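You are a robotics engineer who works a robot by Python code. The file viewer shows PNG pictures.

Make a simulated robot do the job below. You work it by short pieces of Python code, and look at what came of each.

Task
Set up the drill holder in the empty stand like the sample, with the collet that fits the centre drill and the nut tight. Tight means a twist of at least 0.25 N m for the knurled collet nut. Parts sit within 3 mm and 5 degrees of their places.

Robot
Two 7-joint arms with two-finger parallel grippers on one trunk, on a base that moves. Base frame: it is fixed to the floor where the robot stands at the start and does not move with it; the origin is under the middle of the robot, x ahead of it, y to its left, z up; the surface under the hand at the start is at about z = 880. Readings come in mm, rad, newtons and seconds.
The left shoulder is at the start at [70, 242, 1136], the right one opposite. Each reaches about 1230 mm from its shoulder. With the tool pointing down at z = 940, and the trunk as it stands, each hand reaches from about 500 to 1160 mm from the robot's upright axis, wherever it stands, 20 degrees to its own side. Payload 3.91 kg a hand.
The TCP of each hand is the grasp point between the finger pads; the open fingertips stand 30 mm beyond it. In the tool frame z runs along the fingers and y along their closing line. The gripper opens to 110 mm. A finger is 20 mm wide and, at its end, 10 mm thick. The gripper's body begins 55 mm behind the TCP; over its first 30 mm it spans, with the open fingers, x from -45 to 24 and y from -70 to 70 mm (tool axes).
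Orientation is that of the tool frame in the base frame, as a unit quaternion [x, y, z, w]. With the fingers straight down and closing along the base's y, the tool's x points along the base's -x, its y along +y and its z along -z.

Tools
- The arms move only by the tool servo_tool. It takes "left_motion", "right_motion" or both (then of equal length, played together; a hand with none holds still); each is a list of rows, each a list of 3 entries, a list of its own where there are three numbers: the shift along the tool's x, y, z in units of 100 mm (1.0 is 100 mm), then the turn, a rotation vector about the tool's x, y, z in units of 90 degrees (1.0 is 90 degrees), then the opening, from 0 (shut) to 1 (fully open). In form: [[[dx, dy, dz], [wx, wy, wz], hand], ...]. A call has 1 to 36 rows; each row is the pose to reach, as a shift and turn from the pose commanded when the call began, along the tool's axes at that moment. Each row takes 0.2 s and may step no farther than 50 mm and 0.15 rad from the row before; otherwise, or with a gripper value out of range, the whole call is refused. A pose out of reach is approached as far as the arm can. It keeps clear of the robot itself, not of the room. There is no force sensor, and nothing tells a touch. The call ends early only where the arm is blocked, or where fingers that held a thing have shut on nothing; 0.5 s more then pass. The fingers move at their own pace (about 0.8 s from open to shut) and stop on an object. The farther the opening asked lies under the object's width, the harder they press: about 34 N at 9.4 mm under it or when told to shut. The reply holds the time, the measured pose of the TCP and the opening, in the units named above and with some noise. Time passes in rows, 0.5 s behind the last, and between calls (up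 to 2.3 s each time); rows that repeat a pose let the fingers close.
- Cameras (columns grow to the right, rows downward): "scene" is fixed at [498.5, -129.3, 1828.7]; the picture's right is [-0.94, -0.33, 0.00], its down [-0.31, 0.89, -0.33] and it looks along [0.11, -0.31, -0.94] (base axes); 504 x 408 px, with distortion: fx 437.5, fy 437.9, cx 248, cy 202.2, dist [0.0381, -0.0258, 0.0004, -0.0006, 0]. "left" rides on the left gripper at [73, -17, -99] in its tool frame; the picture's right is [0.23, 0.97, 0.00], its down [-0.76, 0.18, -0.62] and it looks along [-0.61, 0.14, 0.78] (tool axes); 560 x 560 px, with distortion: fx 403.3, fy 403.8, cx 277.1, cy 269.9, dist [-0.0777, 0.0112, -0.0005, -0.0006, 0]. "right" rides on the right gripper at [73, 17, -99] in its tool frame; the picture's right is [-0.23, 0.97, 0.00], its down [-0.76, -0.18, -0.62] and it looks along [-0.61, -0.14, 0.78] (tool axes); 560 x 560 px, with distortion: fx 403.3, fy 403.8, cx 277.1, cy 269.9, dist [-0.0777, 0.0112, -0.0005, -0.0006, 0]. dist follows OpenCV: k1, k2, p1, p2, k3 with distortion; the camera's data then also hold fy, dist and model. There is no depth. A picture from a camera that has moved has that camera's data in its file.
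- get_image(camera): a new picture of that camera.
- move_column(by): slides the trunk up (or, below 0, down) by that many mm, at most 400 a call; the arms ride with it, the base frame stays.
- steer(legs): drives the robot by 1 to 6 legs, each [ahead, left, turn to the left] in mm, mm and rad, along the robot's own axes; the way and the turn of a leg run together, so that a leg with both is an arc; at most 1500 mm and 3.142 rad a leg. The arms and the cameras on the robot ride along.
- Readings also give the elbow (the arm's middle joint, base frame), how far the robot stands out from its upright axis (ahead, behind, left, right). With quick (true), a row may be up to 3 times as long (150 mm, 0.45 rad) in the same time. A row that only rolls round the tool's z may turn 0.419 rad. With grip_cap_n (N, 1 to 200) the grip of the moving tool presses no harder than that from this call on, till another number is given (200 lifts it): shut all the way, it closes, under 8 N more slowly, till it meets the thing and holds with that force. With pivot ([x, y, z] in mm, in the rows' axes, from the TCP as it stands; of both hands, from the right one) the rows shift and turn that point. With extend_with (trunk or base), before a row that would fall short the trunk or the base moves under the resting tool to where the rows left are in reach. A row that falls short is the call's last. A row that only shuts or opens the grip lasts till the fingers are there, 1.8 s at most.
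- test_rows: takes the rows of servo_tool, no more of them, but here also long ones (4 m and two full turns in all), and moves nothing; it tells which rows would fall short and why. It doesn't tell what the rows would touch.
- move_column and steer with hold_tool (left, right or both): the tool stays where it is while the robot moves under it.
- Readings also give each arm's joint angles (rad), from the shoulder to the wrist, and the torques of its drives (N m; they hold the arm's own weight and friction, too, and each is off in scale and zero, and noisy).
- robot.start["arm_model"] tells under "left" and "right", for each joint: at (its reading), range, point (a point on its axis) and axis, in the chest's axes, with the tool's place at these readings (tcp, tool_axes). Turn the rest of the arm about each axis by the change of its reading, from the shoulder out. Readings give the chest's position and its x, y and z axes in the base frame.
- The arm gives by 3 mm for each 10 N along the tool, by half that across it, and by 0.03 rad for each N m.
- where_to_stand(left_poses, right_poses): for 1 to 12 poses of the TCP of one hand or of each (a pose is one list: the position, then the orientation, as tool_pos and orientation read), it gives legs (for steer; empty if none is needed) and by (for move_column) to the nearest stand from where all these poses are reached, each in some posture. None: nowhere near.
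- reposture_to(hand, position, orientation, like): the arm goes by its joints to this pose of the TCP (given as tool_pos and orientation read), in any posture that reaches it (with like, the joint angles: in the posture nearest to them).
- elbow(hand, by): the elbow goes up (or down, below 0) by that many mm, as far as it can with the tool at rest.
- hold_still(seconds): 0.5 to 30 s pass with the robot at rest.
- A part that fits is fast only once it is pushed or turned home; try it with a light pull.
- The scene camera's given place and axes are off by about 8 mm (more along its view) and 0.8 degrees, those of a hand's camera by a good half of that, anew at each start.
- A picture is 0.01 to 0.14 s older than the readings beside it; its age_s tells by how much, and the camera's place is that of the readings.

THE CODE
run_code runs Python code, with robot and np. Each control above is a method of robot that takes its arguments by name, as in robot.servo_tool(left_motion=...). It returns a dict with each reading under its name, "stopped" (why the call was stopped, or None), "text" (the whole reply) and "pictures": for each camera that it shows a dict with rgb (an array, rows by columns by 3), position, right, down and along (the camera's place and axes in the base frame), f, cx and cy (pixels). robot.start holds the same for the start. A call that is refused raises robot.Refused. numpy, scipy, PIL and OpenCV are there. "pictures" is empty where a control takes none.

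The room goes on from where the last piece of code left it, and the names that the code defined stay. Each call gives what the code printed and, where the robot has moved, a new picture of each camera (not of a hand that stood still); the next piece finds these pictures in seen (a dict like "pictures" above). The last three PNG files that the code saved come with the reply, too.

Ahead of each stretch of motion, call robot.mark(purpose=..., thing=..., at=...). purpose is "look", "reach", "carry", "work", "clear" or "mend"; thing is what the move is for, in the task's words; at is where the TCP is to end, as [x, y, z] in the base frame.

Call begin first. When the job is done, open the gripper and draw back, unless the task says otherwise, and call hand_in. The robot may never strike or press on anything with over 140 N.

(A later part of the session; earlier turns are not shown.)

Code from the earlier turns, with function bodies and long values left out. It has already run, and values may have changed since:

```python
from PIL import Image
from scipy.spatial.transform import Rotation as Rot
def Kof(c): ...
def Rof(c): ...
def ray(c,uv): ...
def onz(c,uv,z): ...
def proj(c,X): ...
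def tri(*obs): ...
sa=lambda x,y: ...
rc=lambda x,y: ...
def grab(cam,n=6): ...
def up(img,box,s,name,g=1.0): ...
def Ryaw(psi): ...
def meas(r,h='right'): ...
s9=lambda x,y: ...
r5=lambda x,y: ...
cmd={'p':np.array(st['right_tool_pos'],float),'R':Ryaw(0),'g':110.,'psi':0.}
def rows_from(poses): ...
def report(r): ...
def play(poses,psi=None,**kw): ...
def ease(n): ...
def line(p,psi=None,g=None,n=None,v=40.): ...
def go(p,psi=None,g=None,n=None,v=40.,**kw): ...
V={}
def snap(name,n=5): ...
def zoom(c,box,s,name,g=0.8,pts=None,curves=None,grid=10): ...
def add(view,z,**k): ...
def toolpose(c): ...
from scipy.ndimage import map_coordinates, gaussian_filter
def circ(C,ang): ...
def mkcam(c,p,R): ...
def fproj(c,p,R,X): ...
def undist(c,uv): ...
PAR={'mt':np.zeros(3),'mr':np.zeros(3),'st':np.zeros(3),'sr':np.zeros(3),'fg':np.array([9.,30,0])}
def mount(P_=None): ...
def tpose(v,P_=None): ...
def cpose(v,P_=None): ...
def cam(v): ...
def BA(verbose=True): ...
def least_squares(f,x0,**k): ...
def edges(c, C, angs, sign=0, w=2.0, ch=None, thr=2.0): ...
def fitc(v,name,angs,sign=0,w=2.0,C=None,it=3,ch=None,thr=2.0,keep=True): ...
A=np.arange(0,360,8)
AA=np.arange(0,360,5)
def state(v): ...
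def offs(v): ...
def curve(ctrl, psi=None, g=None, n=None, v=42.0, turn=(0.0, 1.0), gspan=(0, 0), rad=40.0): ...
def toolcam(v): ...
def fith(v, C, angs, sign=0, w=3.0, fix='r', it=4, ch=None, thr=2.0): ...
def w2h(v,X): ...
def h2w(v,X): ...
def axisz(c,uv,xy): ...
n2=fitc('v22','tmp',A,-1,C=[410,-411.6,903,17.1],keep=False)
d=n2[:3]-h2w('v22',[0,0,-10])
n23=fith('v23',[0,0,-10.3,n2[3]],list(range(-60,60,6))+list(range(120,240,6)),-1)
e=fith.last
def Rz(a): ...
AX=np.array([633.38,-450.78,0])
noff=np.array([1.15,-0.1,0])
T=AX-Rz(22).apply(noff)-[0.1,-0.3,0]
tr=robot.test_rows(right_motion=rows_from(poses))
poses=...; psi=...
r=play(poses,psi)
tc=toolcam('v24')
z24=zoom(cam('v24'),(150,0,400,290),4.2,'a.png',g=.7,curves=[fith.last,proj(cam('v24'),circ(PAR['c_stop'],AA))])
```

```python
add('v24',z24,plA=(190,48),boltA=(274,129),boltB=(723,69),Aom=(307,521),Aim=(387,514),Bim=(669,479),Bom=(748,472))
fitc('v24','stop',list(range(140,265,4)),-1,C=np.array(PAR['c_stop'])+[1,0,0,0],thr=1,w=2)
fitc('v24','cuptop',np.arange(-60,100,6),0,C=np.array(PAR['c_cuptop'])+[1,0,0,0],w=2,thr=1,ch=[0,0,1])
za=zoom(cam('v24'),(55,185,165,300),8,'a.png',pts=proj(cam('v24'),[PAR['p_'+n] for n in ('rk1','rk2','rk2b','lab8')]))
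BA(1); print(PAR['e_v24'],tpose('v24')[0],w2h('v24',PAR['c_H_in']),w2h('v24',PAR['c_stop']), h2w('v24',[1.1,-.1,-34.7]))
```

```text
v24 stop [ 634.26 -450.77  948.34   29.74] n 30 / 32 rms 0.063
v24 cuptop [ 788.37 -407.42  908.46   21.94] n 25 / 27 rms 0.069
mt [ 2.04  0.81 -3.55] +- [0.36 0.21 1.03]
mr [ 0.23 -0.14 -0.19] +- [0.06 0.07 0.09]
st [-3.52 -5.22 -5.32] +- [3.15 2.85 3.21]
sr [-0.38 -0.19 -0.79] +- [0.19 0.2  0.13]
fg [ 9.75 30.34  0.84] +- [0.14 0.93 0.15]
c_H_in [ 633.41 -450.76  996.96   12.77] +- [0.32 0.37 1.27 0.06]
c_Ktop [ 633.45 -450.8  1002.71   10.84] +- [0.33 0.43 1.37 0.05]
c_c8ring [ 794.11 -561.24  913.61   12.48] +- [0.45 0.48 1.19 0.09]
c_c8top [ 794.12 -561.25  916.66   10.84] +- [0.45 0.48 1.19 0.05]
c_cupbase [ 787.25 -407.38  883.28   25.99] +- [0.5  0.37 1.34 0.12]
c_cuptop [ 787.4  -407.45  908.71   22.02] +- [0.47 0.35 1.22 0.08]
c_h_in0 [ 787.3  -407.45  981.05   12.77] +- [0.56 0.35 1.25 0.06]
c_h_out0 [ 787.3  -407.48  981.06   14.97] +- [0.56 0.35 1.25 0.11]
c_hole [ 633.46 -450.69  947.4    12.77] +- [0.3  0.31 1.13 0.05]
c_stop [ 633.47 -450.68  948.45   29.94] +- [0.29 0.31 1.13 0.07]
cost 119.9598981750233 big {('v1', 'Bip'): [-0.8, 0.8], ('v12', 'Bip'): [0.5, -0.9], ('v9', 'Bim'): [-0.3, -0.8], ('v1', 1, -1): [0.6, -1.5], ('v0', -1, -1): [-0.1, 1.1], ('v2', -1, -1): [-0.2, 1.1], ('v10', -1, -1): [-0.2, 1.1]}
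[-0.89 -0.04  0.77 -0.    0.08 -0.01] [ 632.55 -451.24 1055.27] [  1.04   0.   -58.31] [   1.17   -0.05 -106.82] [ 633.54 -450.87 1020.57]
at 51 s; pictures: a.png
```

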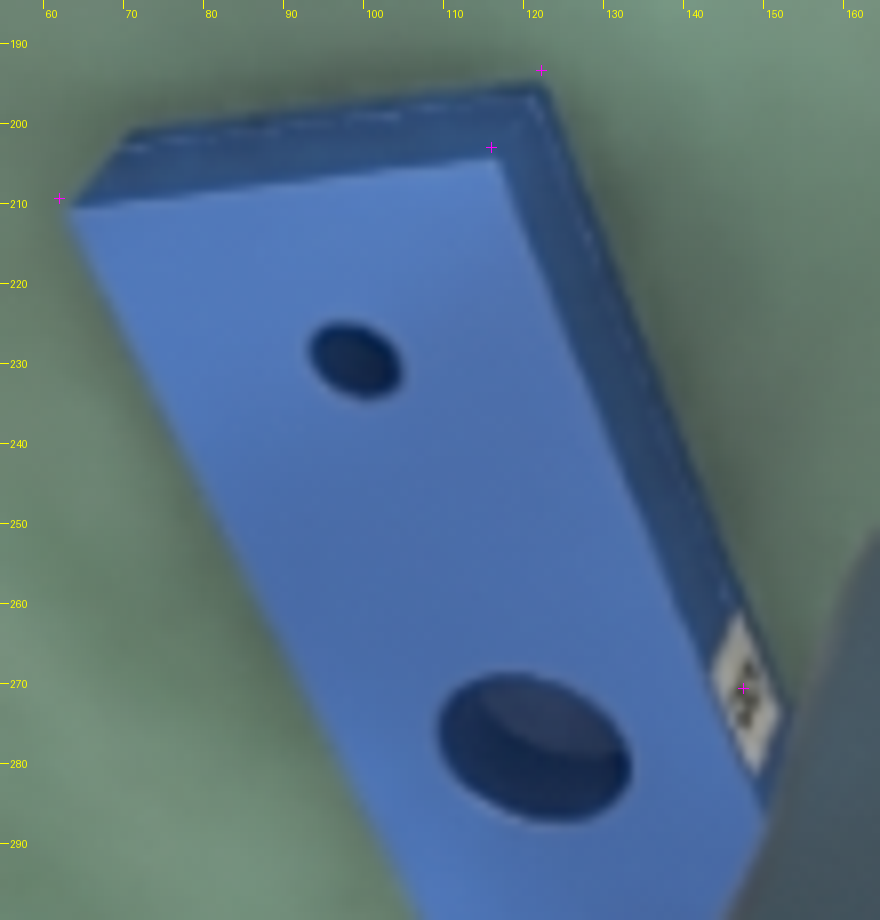

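```python
robot.mark(purpose='carry',thing='knurled collet nut',at=[632.4,-451.1,1028])
p0=cmd['p']+[-0.1,0.1,0]
r=play([(p0+[0,0,-s],cmd['R'],0) for s in (4,11,18,23,26,27.5)])
c=snap('v25'); state('v25'); tc=toolcam('v25')
m25=fith('v25',[*n23[:3],7.4],list(range(60,300,8)),0,fix='z')
z25=zoom(tc,(200,110,360,290),6,'a.png',g=.6,curves=[fith.last],pts=proj(tc,[[1.1,-.1,z] for z in (0,2,4,6)]))
```

```text
t 52.5 stop None pos [ 632.5 -451.3 1028.3] cmd [ 632.08 -450.72 1026.5 ] d [ 0.42 -0.58  1.8 ] rot err [ 0.2   0.16 -0.1 ] w 40.8
  q [1.229, 1.323, -1.342, 2.075, -1.7, 1.515, -2.775] tau [24.88, 12.31, 17.87, 4.02, 0.07, -0.24, 0.1] base [-1.3, -2.2, -0.001] chest [12.5, -5.5, 1303.9]
v25 camT(meas) [ 72.14  18.06 -97.94] camT(cmd) [ 71.81  17.06 -99.9 ]
v25 tool [ 633.19 -450.28 1027.42] off [1.11 0.44 0.92] rot [ 0.18  0.01 -0.29]
v25 hand circle [  1.24  -0.12 -10.89   7.43] n 30 / 30 rms 0.052
at 53 s; pictures: scene, right, a.png
```

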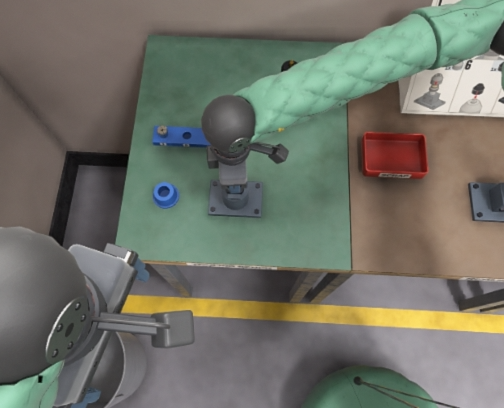

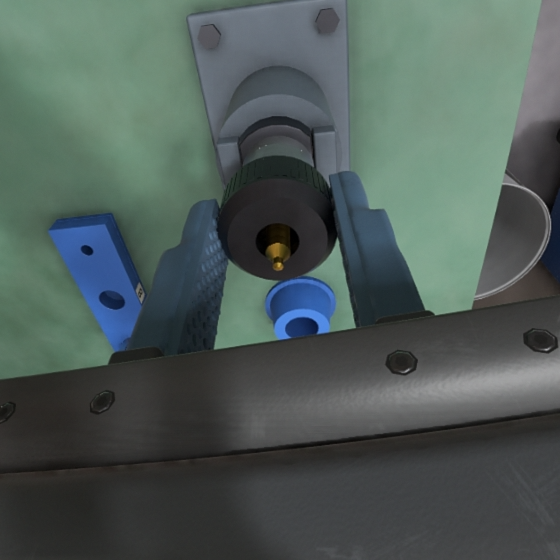

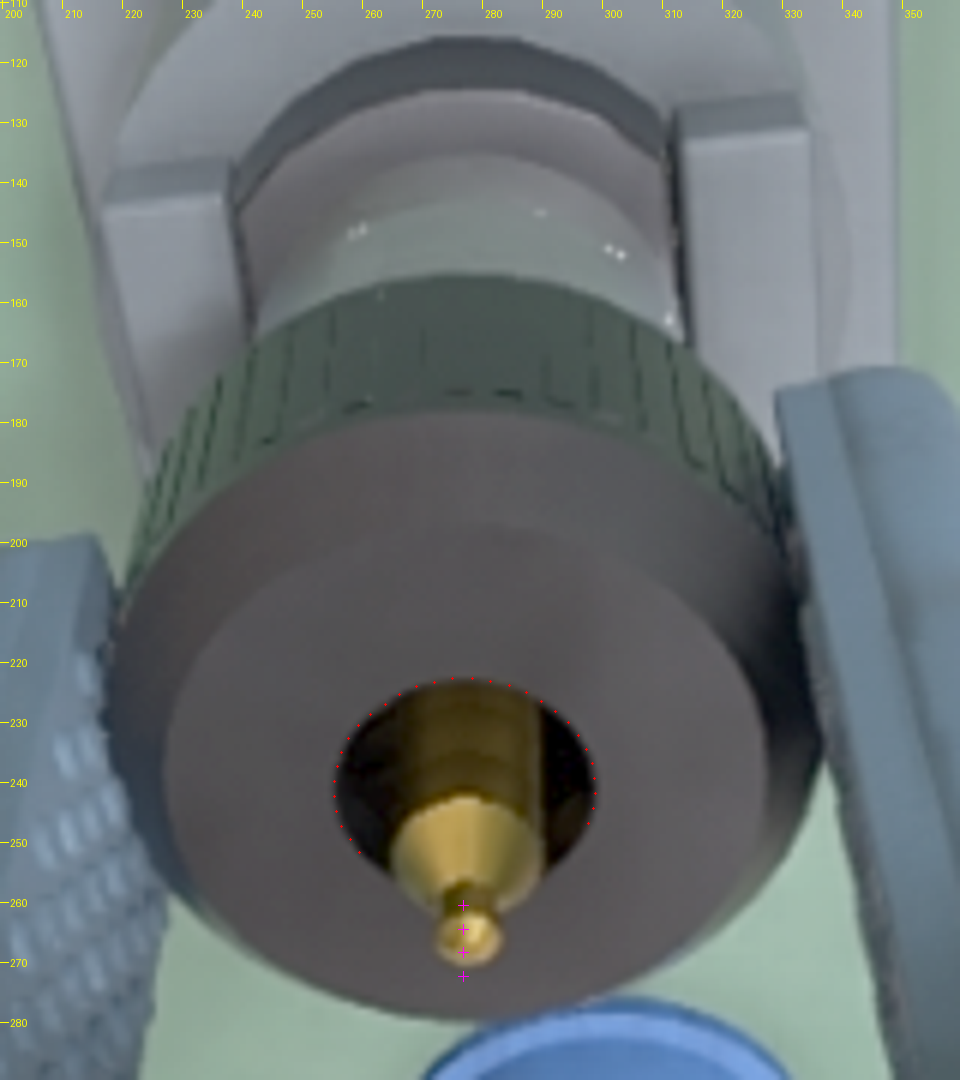

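```python
def gauge(v):
    im=V[v]['rgb'].astype(float); g=(im[...,0]-im[...,2])/(im.sum(2)/3+20)
    sub=g[230:300,262:292]; m=sub>0.25; ys,xs=np.nonzero(m); vb=ys.max(); uc=262+xs[ys>vb-7].mean()
    pr=map_coordinates(im[...,0]-im[...,2],[np.arange(230+vb-4,230+vb+5,.05),np.full(180,uc)],order=1); i=np.argmin(gaussian_filter(pr,10,order=1)[20:-20])+20
    vt=230+vb-4+i*.05; z=axisz(toolcam(v),(uc,vt),[1.15,-.1]); print(v,'drill tip px',round(uc,2),round(vt,2),'hand',z); return z[2]
g25=gauge('v25')
p0=cmd['p'].copy()
r=play([(p0+[0,0,-s],cmd['R'],0) for s in (1.5,3,4)])
c=snap('v26'); state('v26'); g26=gauge('v26'); print('went down',g26-g25)
m26=fith('v26',[*n23[:3],7.4],list(range(60,300,8)),0,fix='z')
z26=zoom(toolcam('v26'),(200,110,360,290),6,'a.png',g=.6)
```

```text
v25 drill tip px 277.57 269.65 hand [1.2  0.11 4.58]
t 53.4 stop None pos [ 632.5 -450.8 1026. ] cmd [ 632.08 -450.72 1022.5 ] d [ 0.42 -0.08  3.5 ] rot err [-0.02  0.11 -0.1 ] w 40.8
  q [1.225, 1.321, -1.344, 2.075, -1.705, 1.513, -2.775] tau [22.85, 13.03, 16.07, 3.18, -0.05, -0.03, 0.07] base [-1.3, -2.2, -0.001] chest [12.3, -5.4, 1304.0]
v26 camT(meas) [ 74.09  16.49 -97.85] camT(cmd) [  73.51   16.34 -101.5 ]
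v26 tool [ 631.85 -451.88 1024.96] off [-0.22 -1.16  2.46] rot [-0.05  0.02 -0.22]
v26 drill tip px 276.5 274.75 hand [ 1.12 -0.21  7.08]
went down 2.500441964334769
v26 hand circle [  1.25  -0.13 -10.89   7.43] n 29 / 30 rms 0.058
at 53 s; pictures: scene, a.png
```

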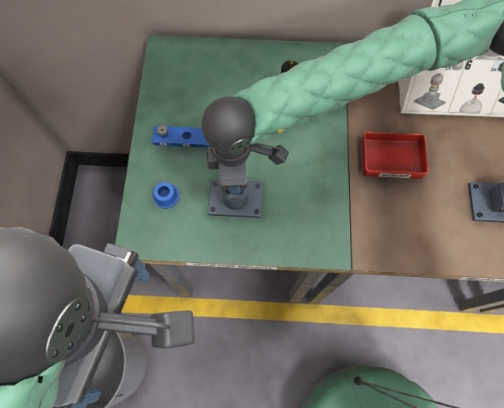

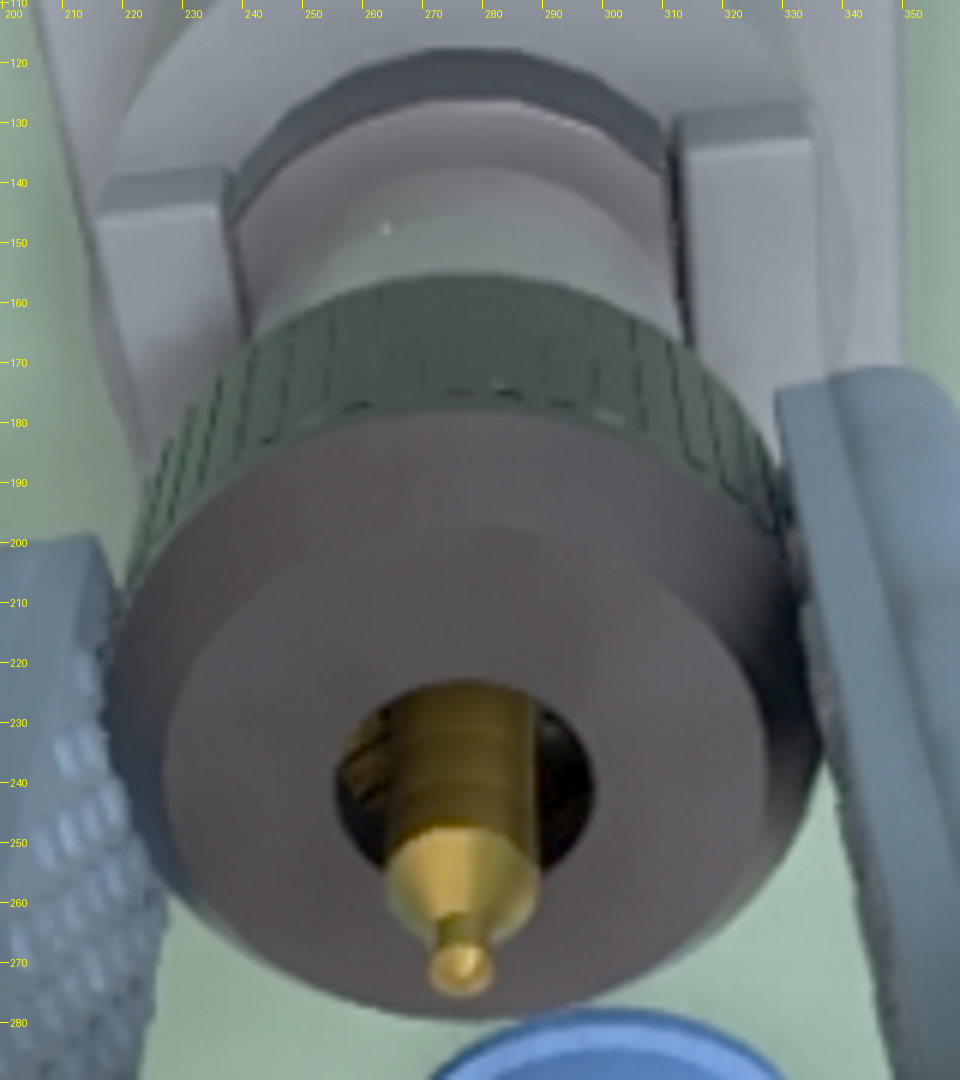

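```python
def screw_poses(deg,pitch=1.5,step=23.,off=(1.2,-0.1,0),g=0,dz=0):
    n=int(np.ceil(abs(deg)/step))+1; w=np.ones(n); w[0]=w[-1]=.5; s=np.cumsum(w)/w.sum()
    ax=cmd['p']+Rz(cmd['psi']).apply(off)
    return [(ax-Rz(cmd['psi']-deg*x).apply(off)+[0,0,(-pitch*deg/360+dz)*x],Ryaw(cmd['psi']-deg*x),g) for x in s],cmd['psi']-deg
def rows_from(poses):
    p0,R0_=cmd['p'],cmd['R']; rows=[]; prev=np.zeros(3)
    for p,R,g in poses:
        w=(R0_.inv()*R).as_rotvec(); n=np.linalg.norm(w)
        if n>1e-6:
            w2=w*(1-2*np.pi/n)
            if np.linalg.norm(w2-prev)<np.linalg.norm(w-prev): w=w2
        prev=w
        rows.append([list(map(float,R0_.inv().apply(np.array(p,float)-p0)/100)),list(map(float,w/(np.pi/2))),float(np.clip(g/110,0,1))])
    return rows
robot.mark(purpose='work',thing='knurled collet nut',at=[633.4,-450.8,1023])
poses,psi=screw_poses(161)
try:
    r=play(poses,psi)
    c=snap('v27'); state('v27'); g27=gauge('v27'); print('went down',g27-g26)
    m27=fith('v27',[*n23[:3],7.4],list(range(60,300,8)),0,fix='z')
    zoom(toolcam('v27'),(200,110,360,290),6,'a.png',g=.6)
except robot.Refused as e: print('refused',e)
```

```text
t 55.4 stop None pos [ 633.8 -448.7 1025.6] cmd [ 634.2  -449.65 1021.83] d [-0.4   0.95  3.77] rot err [ 0.03  0.25 -0.14] w 40.4
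  q [1.161, 1.311, -1.271, 2.07, -1.712, 1.534, 0.033] tau [23.68, 12.13, 16.78, 2.83, -0.31, -0.67, 0.01] base [-1.3, -2.2, -0.001] chest [10.5, -5.2, 1303.8]
v27 camT(meas) [ 72.19  18.75 -97.58] camT(cmd) [  72.76   18.27 -101.07]
v27 tool [ 634.14 -450.55 1024.31] off [-0.06 -0.9   2.48] rot [ 0.04  0.37 -0.12]
v27 drill tip px 277.39 276.3 hand [1.19 0.06 7.82]
went down 0.7415922489959996
v27 hand circle [  1.3   -0.14 -10.89   7.48] n 26 / 30 rms 0.035
at 55 s; pictures: scene, right, a.png
```

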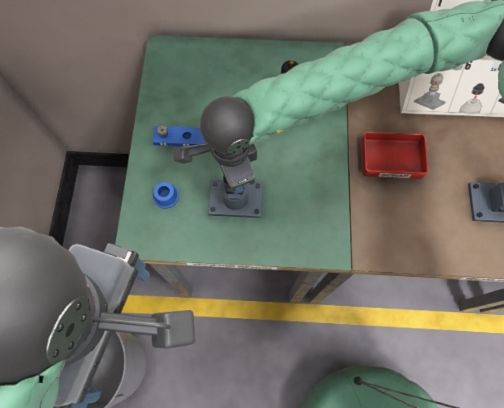

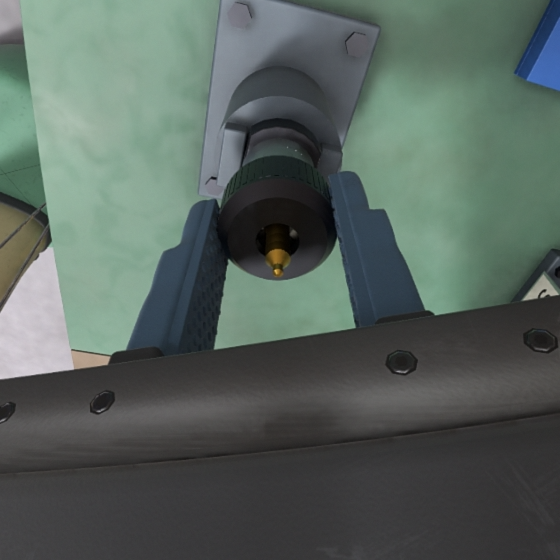

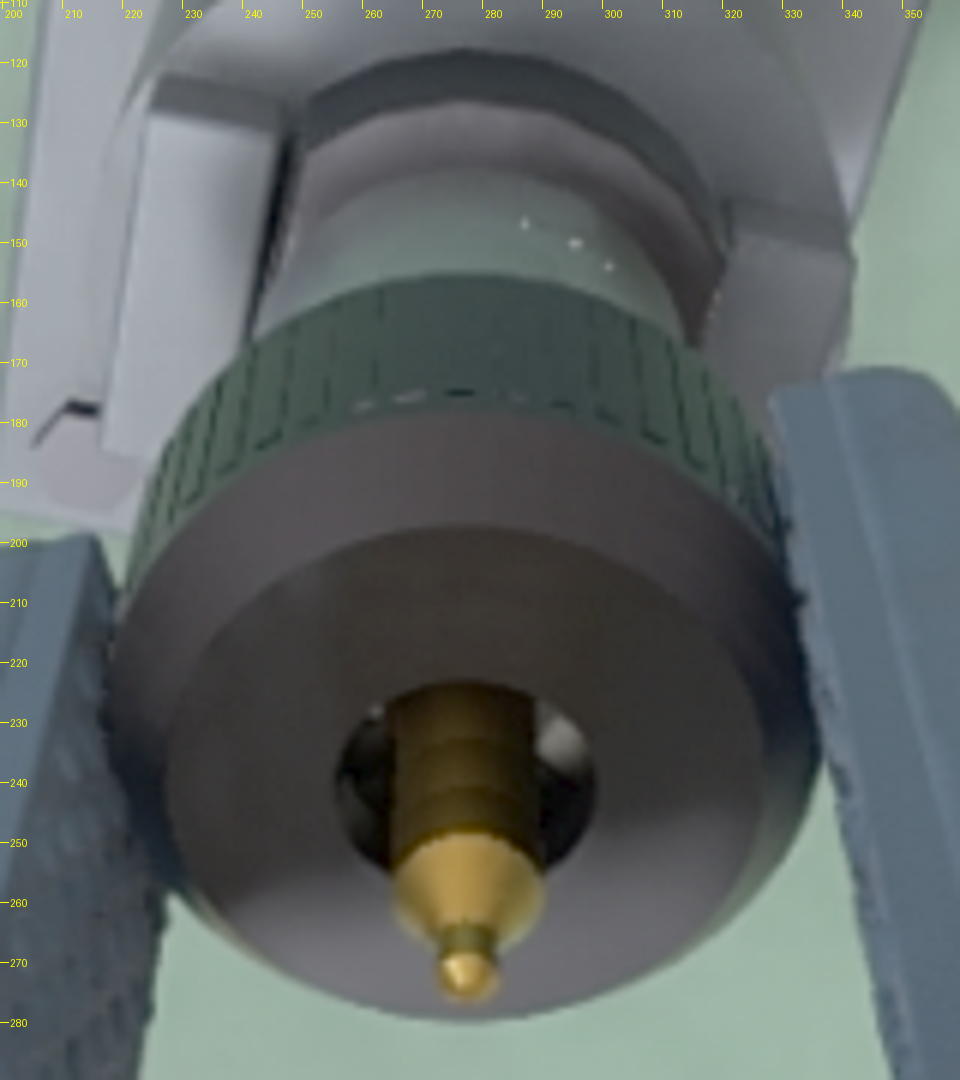

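```python
poses,psi=screw_poses(161)
r=play(poses,psi); print([l for l in r['text'].split('\n') if 'allow' in l])
c=snap('v28'); state('v28'); g28=gauge('v28'); print('went down',g28-g26)
m28=fith('v28',[*n23[:3],7.4],list(range(60,300,8)),0,fix='z')
zoom(toolcam('v28'),(200,110,360,290),6,'a.png',g=.6)
```

```text
t 57.4 stop None pos [ 632.3 -450.3 1023.6] cmd [ 632.54 -451.35 1021.16] d [-0.24  1.05  2.44] rot err [ 0.06 -0.1  -0.25] w 40.4
  q [1.115, 1.312, -1.223, 2.073, -1.723, 1.538, 2.84] tau [21.52, 14.91, 15.04, 2.19, -0.3, -0.03, 0.05] base [-1.3, -2.2, -0.001] chest [10.5, -4.7, 1304.3]
["right joints allow a turn about the tool's z of: [0.175, -5.76]"]
v28 camT(meas) [ 75.    16.83 -98.75] camT(cmd) [  74.3    18.   -101.04]
v28 tool [ 631.67 -452.09 1023.48] off [-0.87 -0.74  2.32] rot [ 0.08 -0.23 -0.27]
v28 drill tip px 276.21 277.8 hand [ 1.11 -0.29  8.54]
went down 1.4582898518774527
v28 hand circle [  1.3   -0.14 -10.89   7.42] n 30 / 30 rms 0.035
at 57 s; pictures: scene, right, a.png
```

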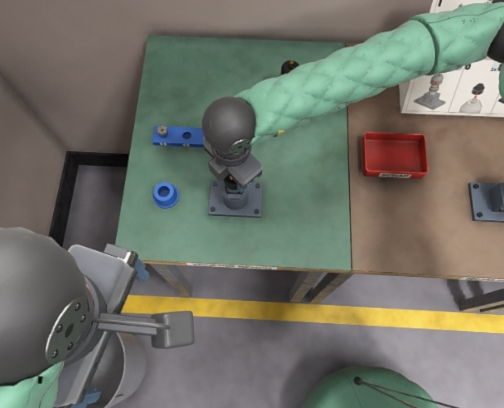

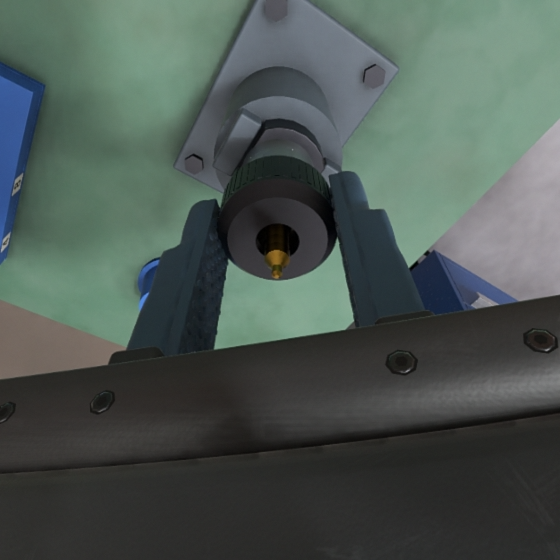

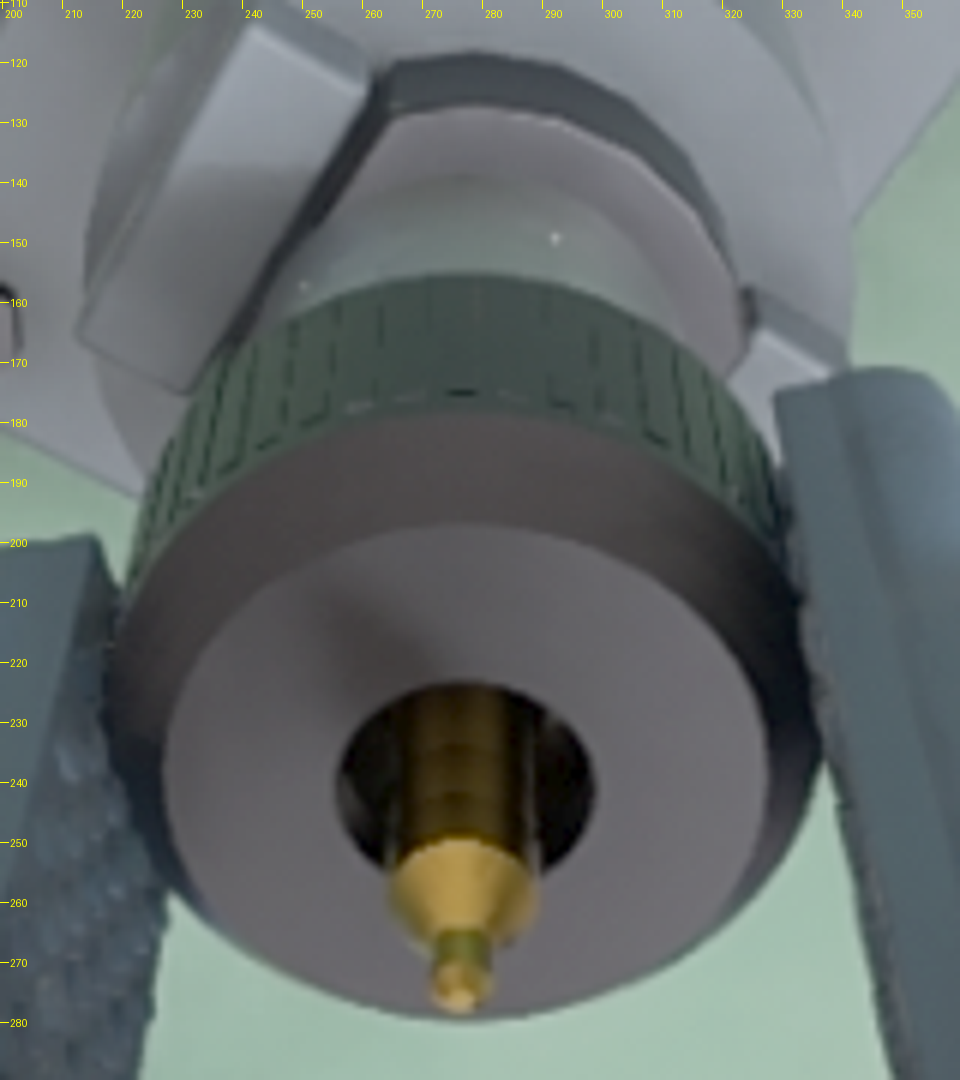

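```python
AXC=cmd['p']+Rz(cmd['psi']).apply([1.2,-.1,0]); print(AXC)
def rewind(dz=0,to=22,cap=20):
    p0=cmd['p'].copy(); p1=np.array([AXC[0],AXC[1],p0[2]+dz])
    r=play([(p0,cmd['R'],54)]); assert r['right_gripper_width']>48 and not r['stopped']
    deg=to-cmd['psi']; n=int(np.ceil(abs(deg)/23.2))+1; w=np.ones(n); w[0]=w[-1]=.5; s=np.cumsum(w)/w.sum()
    poses=[(p0+(p1-p0)*x,Ryaw(cmd['psi']+deg*x),54) for x in s]+[(p1,Ryaw(to),0)]
    r=play(poses,to,grip_cap_n=cap); assert not r['stopped'] and 38<r['right_gripper_width']<43.5
    return r
robot.mark(purpose='work',thing='knurled collet nut',at=[633.4,-450.8,1022])
r=rewind(dz=1.2)
c=snap('v29'); state('v29'); n29=fith('v29',[0,0,-10.5,16.96],A,0); m29=fith('v29',[0,0,-10.6,7.4],list(range(60,300,8)),0,fix='z')
zoom(toolcam('v29'),(200,110,360,290),5,'b.png',g=.6)
poses,psi=screw_poses(322,off=(0,0,0)); r=play(poses,psi)
c=snap('v30'); state('v30'); n30=fith('v30',[0,0,-10.5,16.96],A,0); m30=fith('v30',[0,0,-10.6,7.4],list(range(60,300,8)),0,fix='z')
g29=gauge('v29');g30=gauge('v30'); print('went down',g30-g29)
zoom(toolcam('v30'),(200,110,360,290),5,'a.png',g=.6)
```

```text
[ 633.23 -450.36 1021.16]
t 58.4 stop None pos [ 632.1 -451.1 1021.9] cmd [ 632.54 -451.35 1021.16] d [-0.44  0.25  0.74] rot err [ 0.06 -0.1   0.  ] w 54.5
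  q [1.114, 1.314, -1.223, 2.073, -1.723, 1.536, 2.836] tau [24.32, 14.63, 17.05, 3.64, 0.04, -0.23, 0.08] base [-1.3, -2.2, -0.001] chest [11.0, -5.1, 1304.2]
t 62.5 stop None pos [ 632.9 -450.  1023.6] cmd [ 633.23 -450.36 1022.36] d [-0.33  0.36  1.24] rot err [ 0.02 -0.11  0.37] w 41.5
  q [1.232, 1.319, -1.356, 2.073, -1.705, 1.508, -2.782] tau [24.65, 12.46, 17.59, 2.18, -0.31, -0.04, 0.16] base [-1.3, -2.2, -0.001] chest [11.6, -5.4, 1303.3]
v29 camT(meas) [ 72.9   16.53 -97.55] camT(cmd) [ 73.37  16.55 -98.64]
v29 tool [ 633.18 -450.58 1022.13] off [-0.05 -0.22 -0.22] rot [ 0.07 -0.09  0.16]
v29 hand circle [-0.52 -0.08 -9.45 16.96] n 33 / 45 rms 0.077
v29 hand circle [  0.21  -0.26 -10.6    7.44] n 30 / 30 rms 0.056
t 66.1 stop None pos [ 633.8 -451.2 1022.7] cmd [ 633.23 -450.36 1021.02] d [ 0.57 -0.84  1.68] rot err [0.1  0.06 0.  ] w 41.4
  q [1.126, 1.312, -1.236, 2.073, -1.721, 1.534, 2.838] tau [24.54, 16.17, 17.49, 3.1, -0.33, 0.36, 0.12] base [-1.3, -2.2, -0.001] chest [11.7, -5.5, 1303.5]
v30 camT(meas) [ 72.89  18.19 -98.34] camT(cmd) [ 73.43  17.1  -99.98]
v30 tool [ 632.93 -450.34 1022.19] off [-0.3   0.02  1.17] rot [ 0.17 -0.03  0.05]
v30 hand circle [-0.74  0.04 -9.14 16.96] n 38 / 45 rms 0.064
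v30 hand circle [  0.11  -0.24 -10.6    7.41] n 27 / 30 rms 0.054
v29 drill tip px 274.46 276.0 hand [ 0.98 -0.81  7.7 ]
v30 drill tip px 275.0 278.05 hand [ 1.02 -0.64  8.67]
went down 0.9698801001522668
at 66 s; pictures: scene, b.png, a.png
```

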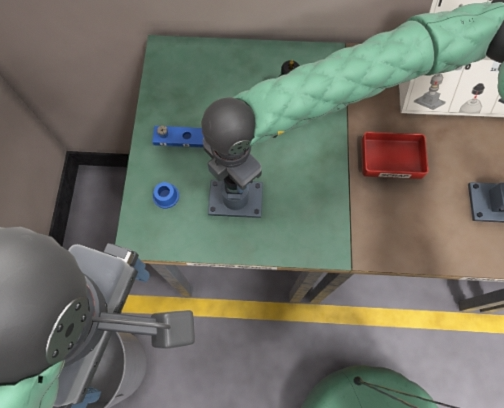

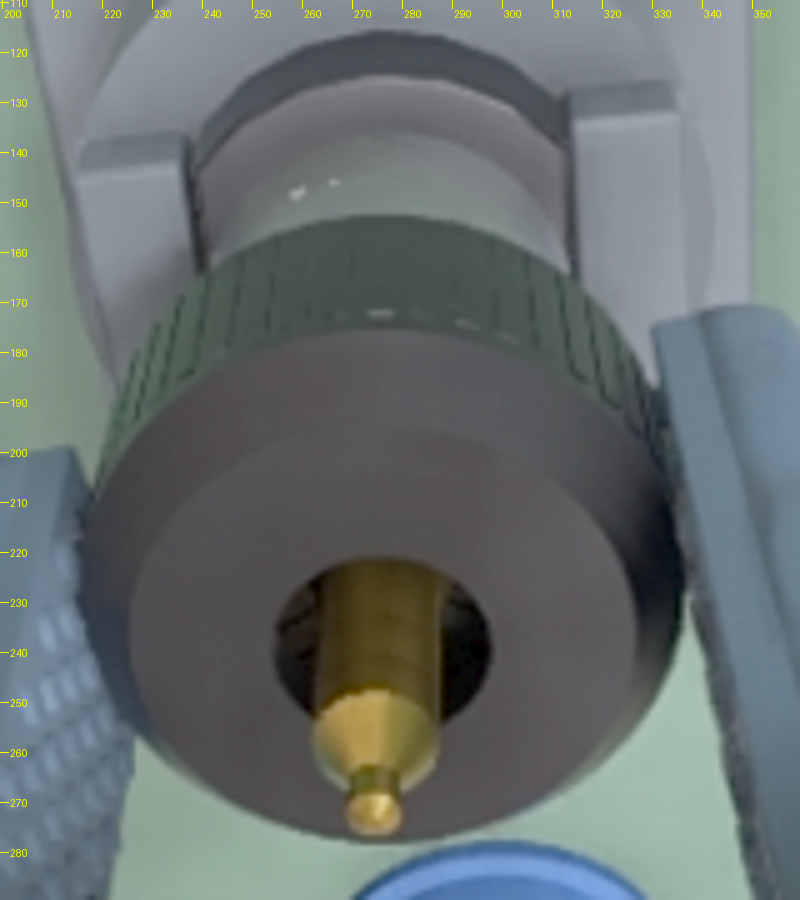

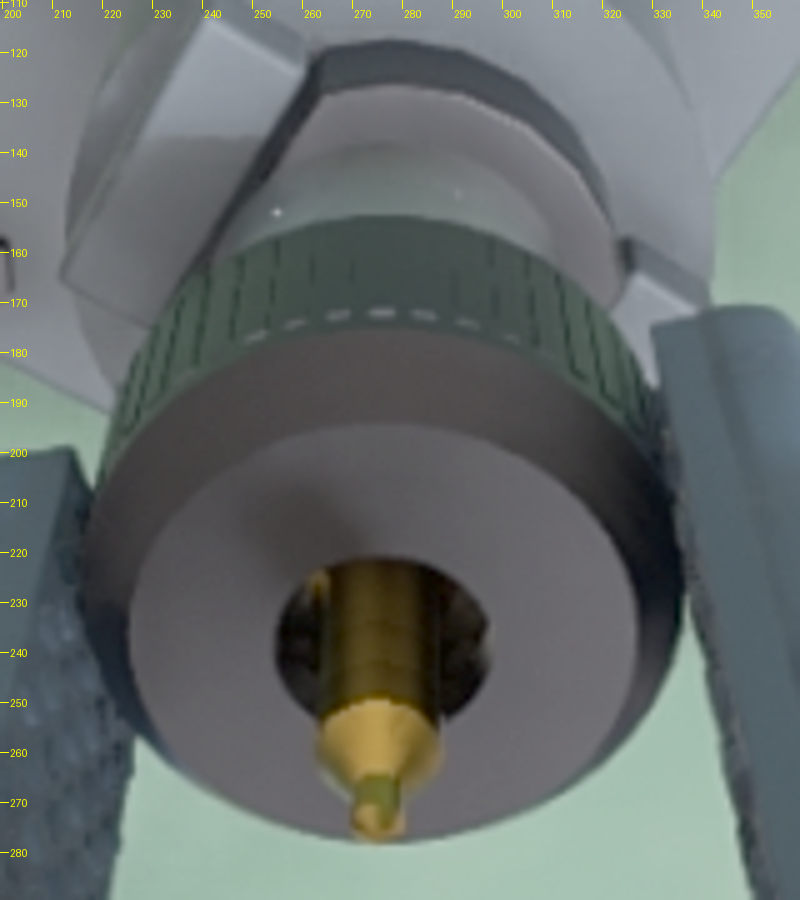

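```python
r=rewind(dz=0)
c=snap('v31',3); state('v31')
tight=False
for k in range(2):
    poses,psi=screw_poses(161,off=(0,0,0)); r=play(poses,psi)
    if r['stopped'] or abs(r['right_joint torques'][6]-0.1)>0.15: tight=True;break
c=snap('v32'); state('v32'); g31=gauge('v31');g32=gauge('v32'); print('went down',g32-g31,tight)
m32=fith('v32',[0,0,-10.6,7.4],list(range(60,300,8)),0,fix='z')
zoom(toolcam('v32'),(200,110,360,290),5,'a.png',g=.6)
```

```text
t 66.8 stop None pos [ 632.3 -450.6 1022.3] cmd [ 633.23 -450.36 1021.02] d [-0.93 -0.24  1.28] rot err [0.1  0.06 0.  ] w 54.4
  q [1.126, 1.312, -1.234, 2.072, -1.719, 1.534, 2.836] tau [24.79, 14.24, 17.21, 3.59, -0.06, -0.09, 0.1] base [-1.3, -2.2, -0.001] chest [11.5, -5.8, 1303.5]
t 71.1 stop None pos [ 633.4 -450.5 1021.1] cmd [ 633.23 -450.36 1021.02] d [ 0.17 -0.14  0.08] rot err [-0.27  0.18  0.26] w 41.3
  q [1.225, 1.318, -1.349, 2.072, -1.71, 1.511, -2.78] tau [24.22, 13.48, 17.25, 3.51, -0.23, 0.1, 0.11] base [-1.3, -2.2, -0.001] chest [11.8, -5.4, 1303.7]
v31 camT(meas) [ 73.42  16.8  -98.41] camT(cmd) [ 72.92  16.59 -98.78]
v31 tool [ 633.36 -450.65 1020.74] off [ 0.13 -0.28 -0.28] rot [-0.14  0.03  0.25]
t 73.1 stop None pos [ 632.1 -449.9 1021.5] cmd [ 633.23 -450.36 1020.35] d [-1.13  0.46  1.15] rot err [ 0.13  0.29 -0.04] w 41.3
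  q [1.159, 1.314, -1.276, 2.07, -1.716, 1.525, 0.03] tau [25.2, 13.81, 17.59, 2.38, -0.4, -0.27, 0.1] base [-1.3, -2.2, -0.001] chest [11.3, -4.3, 1305.5]
t 75.1 stop None pos [ 632.2 -449.4 1022.3] cmd [ 633.23 -450.36 1019.67] d [-1.03  0.96  2.62] rot err [ 0.27 -0.24 -0.1 ] w 41.3
  q [1.107, 1.312, -1.216, 2.073, -1.728, 1.532, 2.84] tau [24.4, 16.62, 17.77, 2.75, -0.34, 0.19, 0.05] base [-1.3, -2.2, -0.001] chest [11.8, -4.3, 1305.4]
v32 camT(meas) [ 73.44  14.75 -96.88] camT(cmd) [ 73.7   16.37 -99.03]
v32 tool [ 633.8  -450.88 1020.12] off [ 0.57 -0.52  0.44] rot [ 0.25 -0.2  -0.04]
v31 drill tip px 275.27 278.45 hand [ 1.04 -0.56  8.85]
v32 drill tip px 275.21 281.45 hand [ 1.04 -0.57 10.25]
went down 1.4020463386410427 False
v32 hand circle [  0.13  -0.24 -10.6    7.34] n 22 / 30 rms 0.09
at 75 s; pictures: scene, a.png
```

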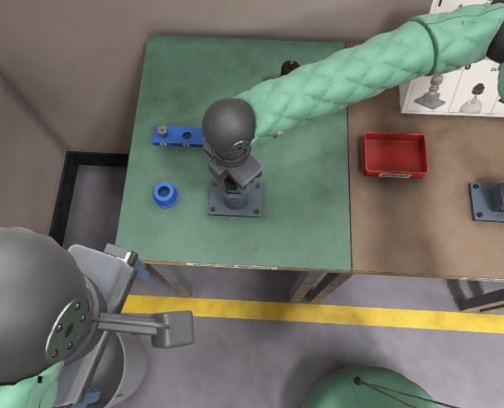

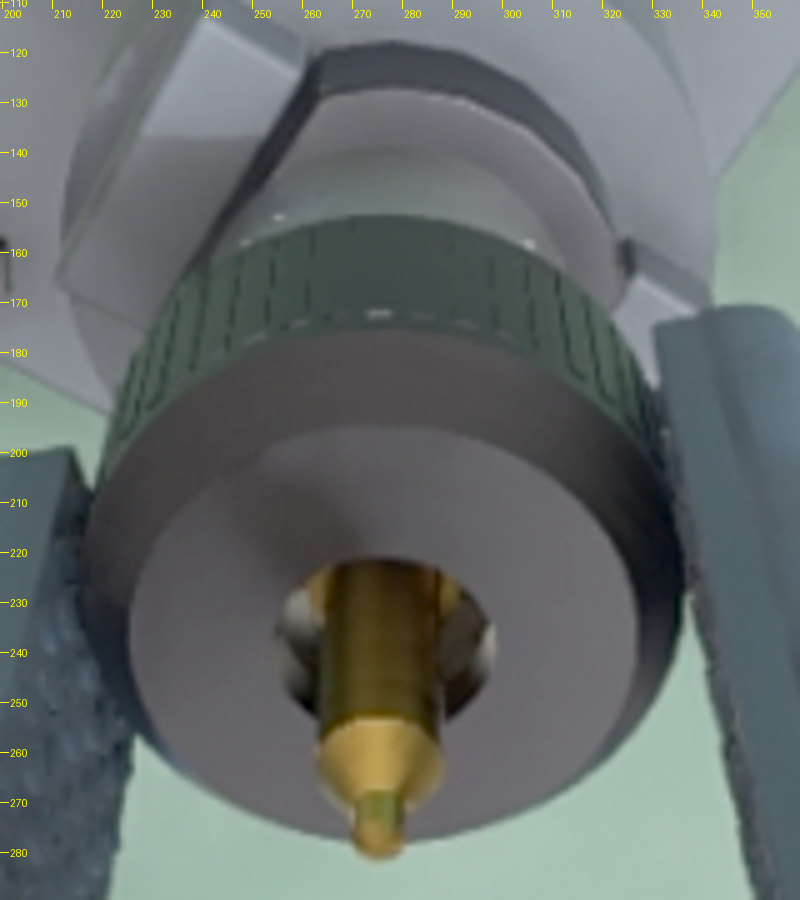

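```python
r=rewind(dz=0)
c=snap('v33',3); state('v33'); g33=gauge('v33')
tight=False
for k,dg in enumerate((125,100,97)):
    poses,psi=screw_poses(dg,off=(0,0,0)); r=play(poses,psi)
    c=snap('v34_%d'%k,4); state('v34_%d'%k); print('down',gauge('v34_%d'%k)-g33)
    if r['stopped'] or abs(r['right_joint torques'][6]-0.1)>0.15: tight=True;break
print(tight,cmd['psi'])
zoom(c,(200,110,360,290),5,'a.png',g=.6);zoom(V['v33'],(200,110,360,290),5,'b.png',g=.6)
```

```text
t 76.0 stop None pos [ 632.1 -449.9 1022.4] cmd [ 633.23 -450.36 1019.67] d [-1.13  0.46  2.73] rot err [ 0.21 -0.14 -0.1 ] w 53.5
  q [1.107, 1.312, -1.216, 2.072, -1.726, 1.532, 2.838] tau [24.52, 15.44, 17.04, 3.91, -0.01, -0.2, 0.07] base [-1.3, -2.2, -0.001] chest [11.6, -4.5, 1305.4]
t 80.3 stop None pos [ 632.3 -449.6 1022.4] cmd [ 633.23 -450.36 1019.67] d [-0.93  0.76  2.73] rot err [-0.16  0.2   0.01] w 41.0
  q [1.215, 1.318, -1.34, 2.072, -1.71, 1.51, -2.777] tau [24.89, 13.45, 17.39, 2.9, -0.23, 0.02, 0.08] base [-1.3, -2.2, -0.001] chest [11.6, -4.3, 1305.5]
v33 camT(meas) [ 72.47  15.64 -96.81] camT(cmd) [ 72.63  16.79 -99.83]
v33 tool [ 633.55 -450.56 1020.41] off [ 0.33 -0.2   0.73] rot [-0.03  0.07 -0.07]
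v33 drill tip px 275.64 281.1 hand [ 1.07 -0.45 10.09]
t 82.2 stop None pos [ 632.  -449.7 1022. ] cmd [ 633.23 -450.36 1019.15] d [-1.23  0.66  2.85] rot err [ 0.09  0.07 -0.24] w 41.0
  q [1.187, 1.316, -1.309, 2.073, -1.717, 1.515, -0.592] tau [24.3, 13.9, 17.25, 2.66, -0.23, 0.35, 0.04] base [-1.3, -2.2, -0.001] chest [12.0, -5.8, 1303.1]
v34_0 camT(meas) [ 73.34  18.07 -97.54] camT(cmd) [  73.51   17.18 -100.45]
v34_0 tool [ 633.34 -449.96 1020.7 ] off [0.11 0.4  1.54] rot [-0.11 -0.06 -0.24]
v34_0 drill tip px 276.5 283.3 hand [ 1.13 -0.19 11.1 ]
down 1.0102847156283161
t 83.8 stop None pos [ 633.1 -450.4 1020.5] cmd [ 633.23 -450.36 1018.74] d [-0.13 -0.04  1.76] rot err [ 0.16  0.2  -0.07] w 40.8
  q [1.141, 1.312, -1.26, 2.068, -1.717, 1.525, 1.145] tau [24.77, 16.38, 16.79, 2.0, -0.99, 0.06, 0.18] base [-1.3, -2.2, -0.001] chest [11.7, -5.4, 1303.2]
v34_1 camT(meas) [ 74.13  16.72 -98.34] camT(cmd) [ 74.44  17.01 -99.76]
v34_1 tool [ 634.17 -450.55 1019.9 ] off [ 0.95 -0.19  1.16] rot [ 0.21  0.22 -0.01]
v34_1 drill tip px 276.57 280.85 hand [ 1.13 -0.17  9.97]
down -0.12046992870050133
t 85.3 stop None pos [ 633.2 -450.2 1020. ] cmd [ 633.23 -450.36 1018.33] d [-0.03  0.16  1.67] rot err [ 0.1   0.06 -0.1 ] w 40.7
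  q [1.122, 1.311, -1.236, 2.072, -1.724, 1.534, 2.84] tau [24.15, 16.44, 17.38, 2.97, -0.21, 0.2, 0.05] base [-1.3, -2.2, -0.001] chest [12.3, -5.7, 1302.6]
v34_2 camT(meas) [ 72.48  16.7  -98.74] camT(cmd) [  72.42   16.76 -100.37]
v34_2 tool [ 633.87 -449.97 1019.78] off [0.64 0.4  1.45] rot [ 0.09  0.   -0.16]
v34_2 drill tip px 275.5 283.95 hand [ 1.06 -0.48 11.4 ]
down 1.312271582407618
False -300
at 85 s; pictures: scene, a.png, b.png
```

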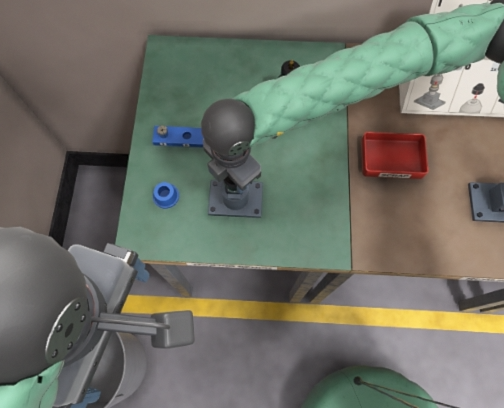

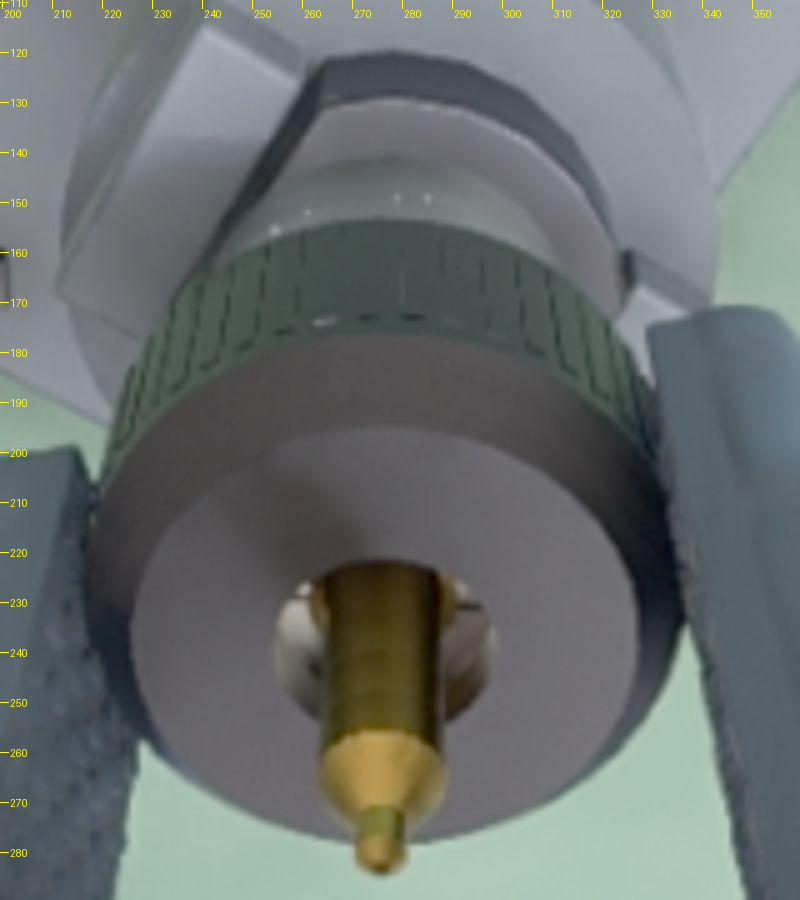

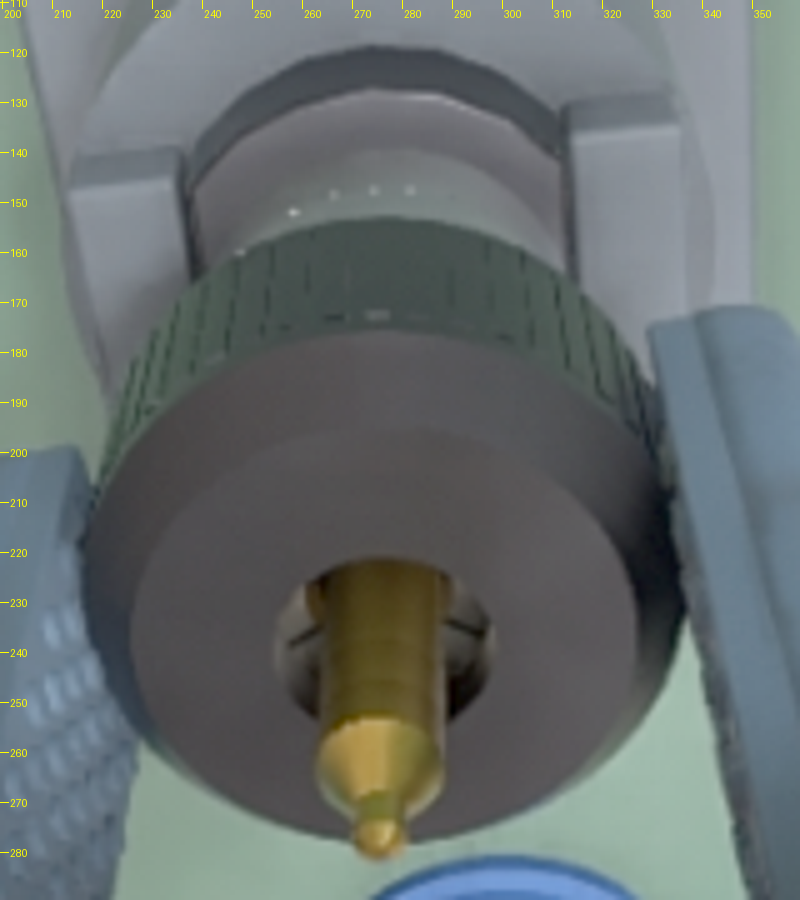

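```python
r=rewind(dz=0)
c=snap('v35',4); state('v35'); g35=gauge('v35')
tight=False; ims=[c]
for k,dg in enumerate((100,70,50,50,52)):
    poses,psi=screw_poses(dg,off=(0,0,0)); r=play(poses,psi)
    c=snap('v36_%d'%k,4); ims.append(c); state('v36_%d'%k); print('down',gauge('v36_%d'%k)-g35)
    if r['stopped'] or abs(r['right_joint torques'][6]-0.1)>0.15: tight=True;break
print(tight,cmd['psi'])
def strip(ims,box,s,name,g=.55,cols=3):
    T_=[Image.fromarray((255*(c['rgb']/255.)**g).astype(np.uint8)).crop(box) for c in ims]; T_=[t.resize((int(t.width*s),int(t.height*s)),Image.BICUBIC) for t in T_]
    w,h=T_[0].size; cols=min(cols,len(T_)); o=Image.new('RGB',(w*cols,h*-(-len(T_)//cols)))
    for i,t in enumerate(T_): o.paste(t,(w*(i%cols),h*(i//cols)))
    o.save(name)
strip(ims,(205,115,345,295),3.6,'a.png')
```

```text
t 86.1 stop None pos [ 634.4 -450.1 1020.5] cmd [ 633.23 -450.36 1018.33] d [1.17 0.26 2.17] rot err [ 0.2   0.11 -0.16] w 53.6
  q [1.122, 1.312, -1.234, 2.072, -1.723, 1.532, 2.84] tau [25.04, 14.39, 17.12, 3.57, -0.09, -0.09, 0.14] base [-1.3, -2.2, -0.001] chest [12.0, -6.2, 1302.6]
t 90.4 stop None pos [ 632.7 -450.  1019. ] cmd [ 633.23 -450.36 1018.33] d [-0.53  0.36  0.67] rot err [0.09 0.13 0.01] w 41.0
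  q [1.204, 1.318, -1.332, 2.072, -1.714, 1.508, -2.779] tau [24.52, 13.37, 17.51, 2.88, -0.22, -0.04, 0.11] base [-1.3, -2.2, -0.001] chest [12.2, -5.7, 1303.2]
v35 camT(meas) [ 73.78  16.08 -98.45] camT(cmd) [ 73.98  16.37 -99.27]
v35 tool [ 632.61 -451.01 1018.68] off [-0.62 -0.65  0.34] rot [ 0.14 -0.04  0.04]
v35 drill tip px 275.48 285.05 hand [ 1.06 -0.48 11.9 ]
t 92.0 stop None pos [ 632.5 -450.4 1018.6] cmd [ 633.23 -450.36 1017.92] d [-0.73 -0.04  0.68] rot err [ 0.16  0.02 -0.14] w 40.9
  q [1.197, 1.318, -1.325, 2.072, -1.714, 1.508, -1.031] tau [24.52, 13.76, 17.71, 2.78, -0.25, 0.15, 0.06] base [-1.3, -2.2, -0.001] chest [12.4, -5.8, 1303.2]
v36_0 camT(meas) [ 73.74  17.6  -98.79] camT(cmd) [ 73.53  17.03 -99.68]
v36_0 tool [ 632.87 -449.67 1018.47] off [-0.36  0.7   0.56] rot [ 0.1   0.03 -0.17]
v36_0 drill tip px 276.0 286.25 hand [ 1.1  -0.33 12.44]
down 0.539300722812655
t 93.3 stop None pos [ 633.9 -450.7 1019.2] cmd [ 633.23 -450.36 1017.62] d [ 0.67 -0.34  1.58] rot err [-0.17  0.19  0.63] w 40.9
  q [1.162, 1.312, -1.286, 2.07, -1.719, 1.522, 0.176] tau [25.66, 13.76, 18.52, 2.23, -0.78, -0.37, 0.41] base [-1.3, -2.2, -0.001] chest [11.7, -5.9, 1303.5]
v36_1 camT(meas) [ 71.93  17.44 -97.1 ] camT(cmd) [ 72.94  17.21 -98.38]
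v36_1 tool [ 633.02 -451.26 1017.36] off [-0.21 -0.9  -0.26] rot [0.01 0.29 0.57]
v36_1 drill tip px 276.52 286.45 hand [ 1.13 -0.18 12.53]
down 0.6271994055021253
True -148
at 93 s; pictures: scene, right, a.png
```

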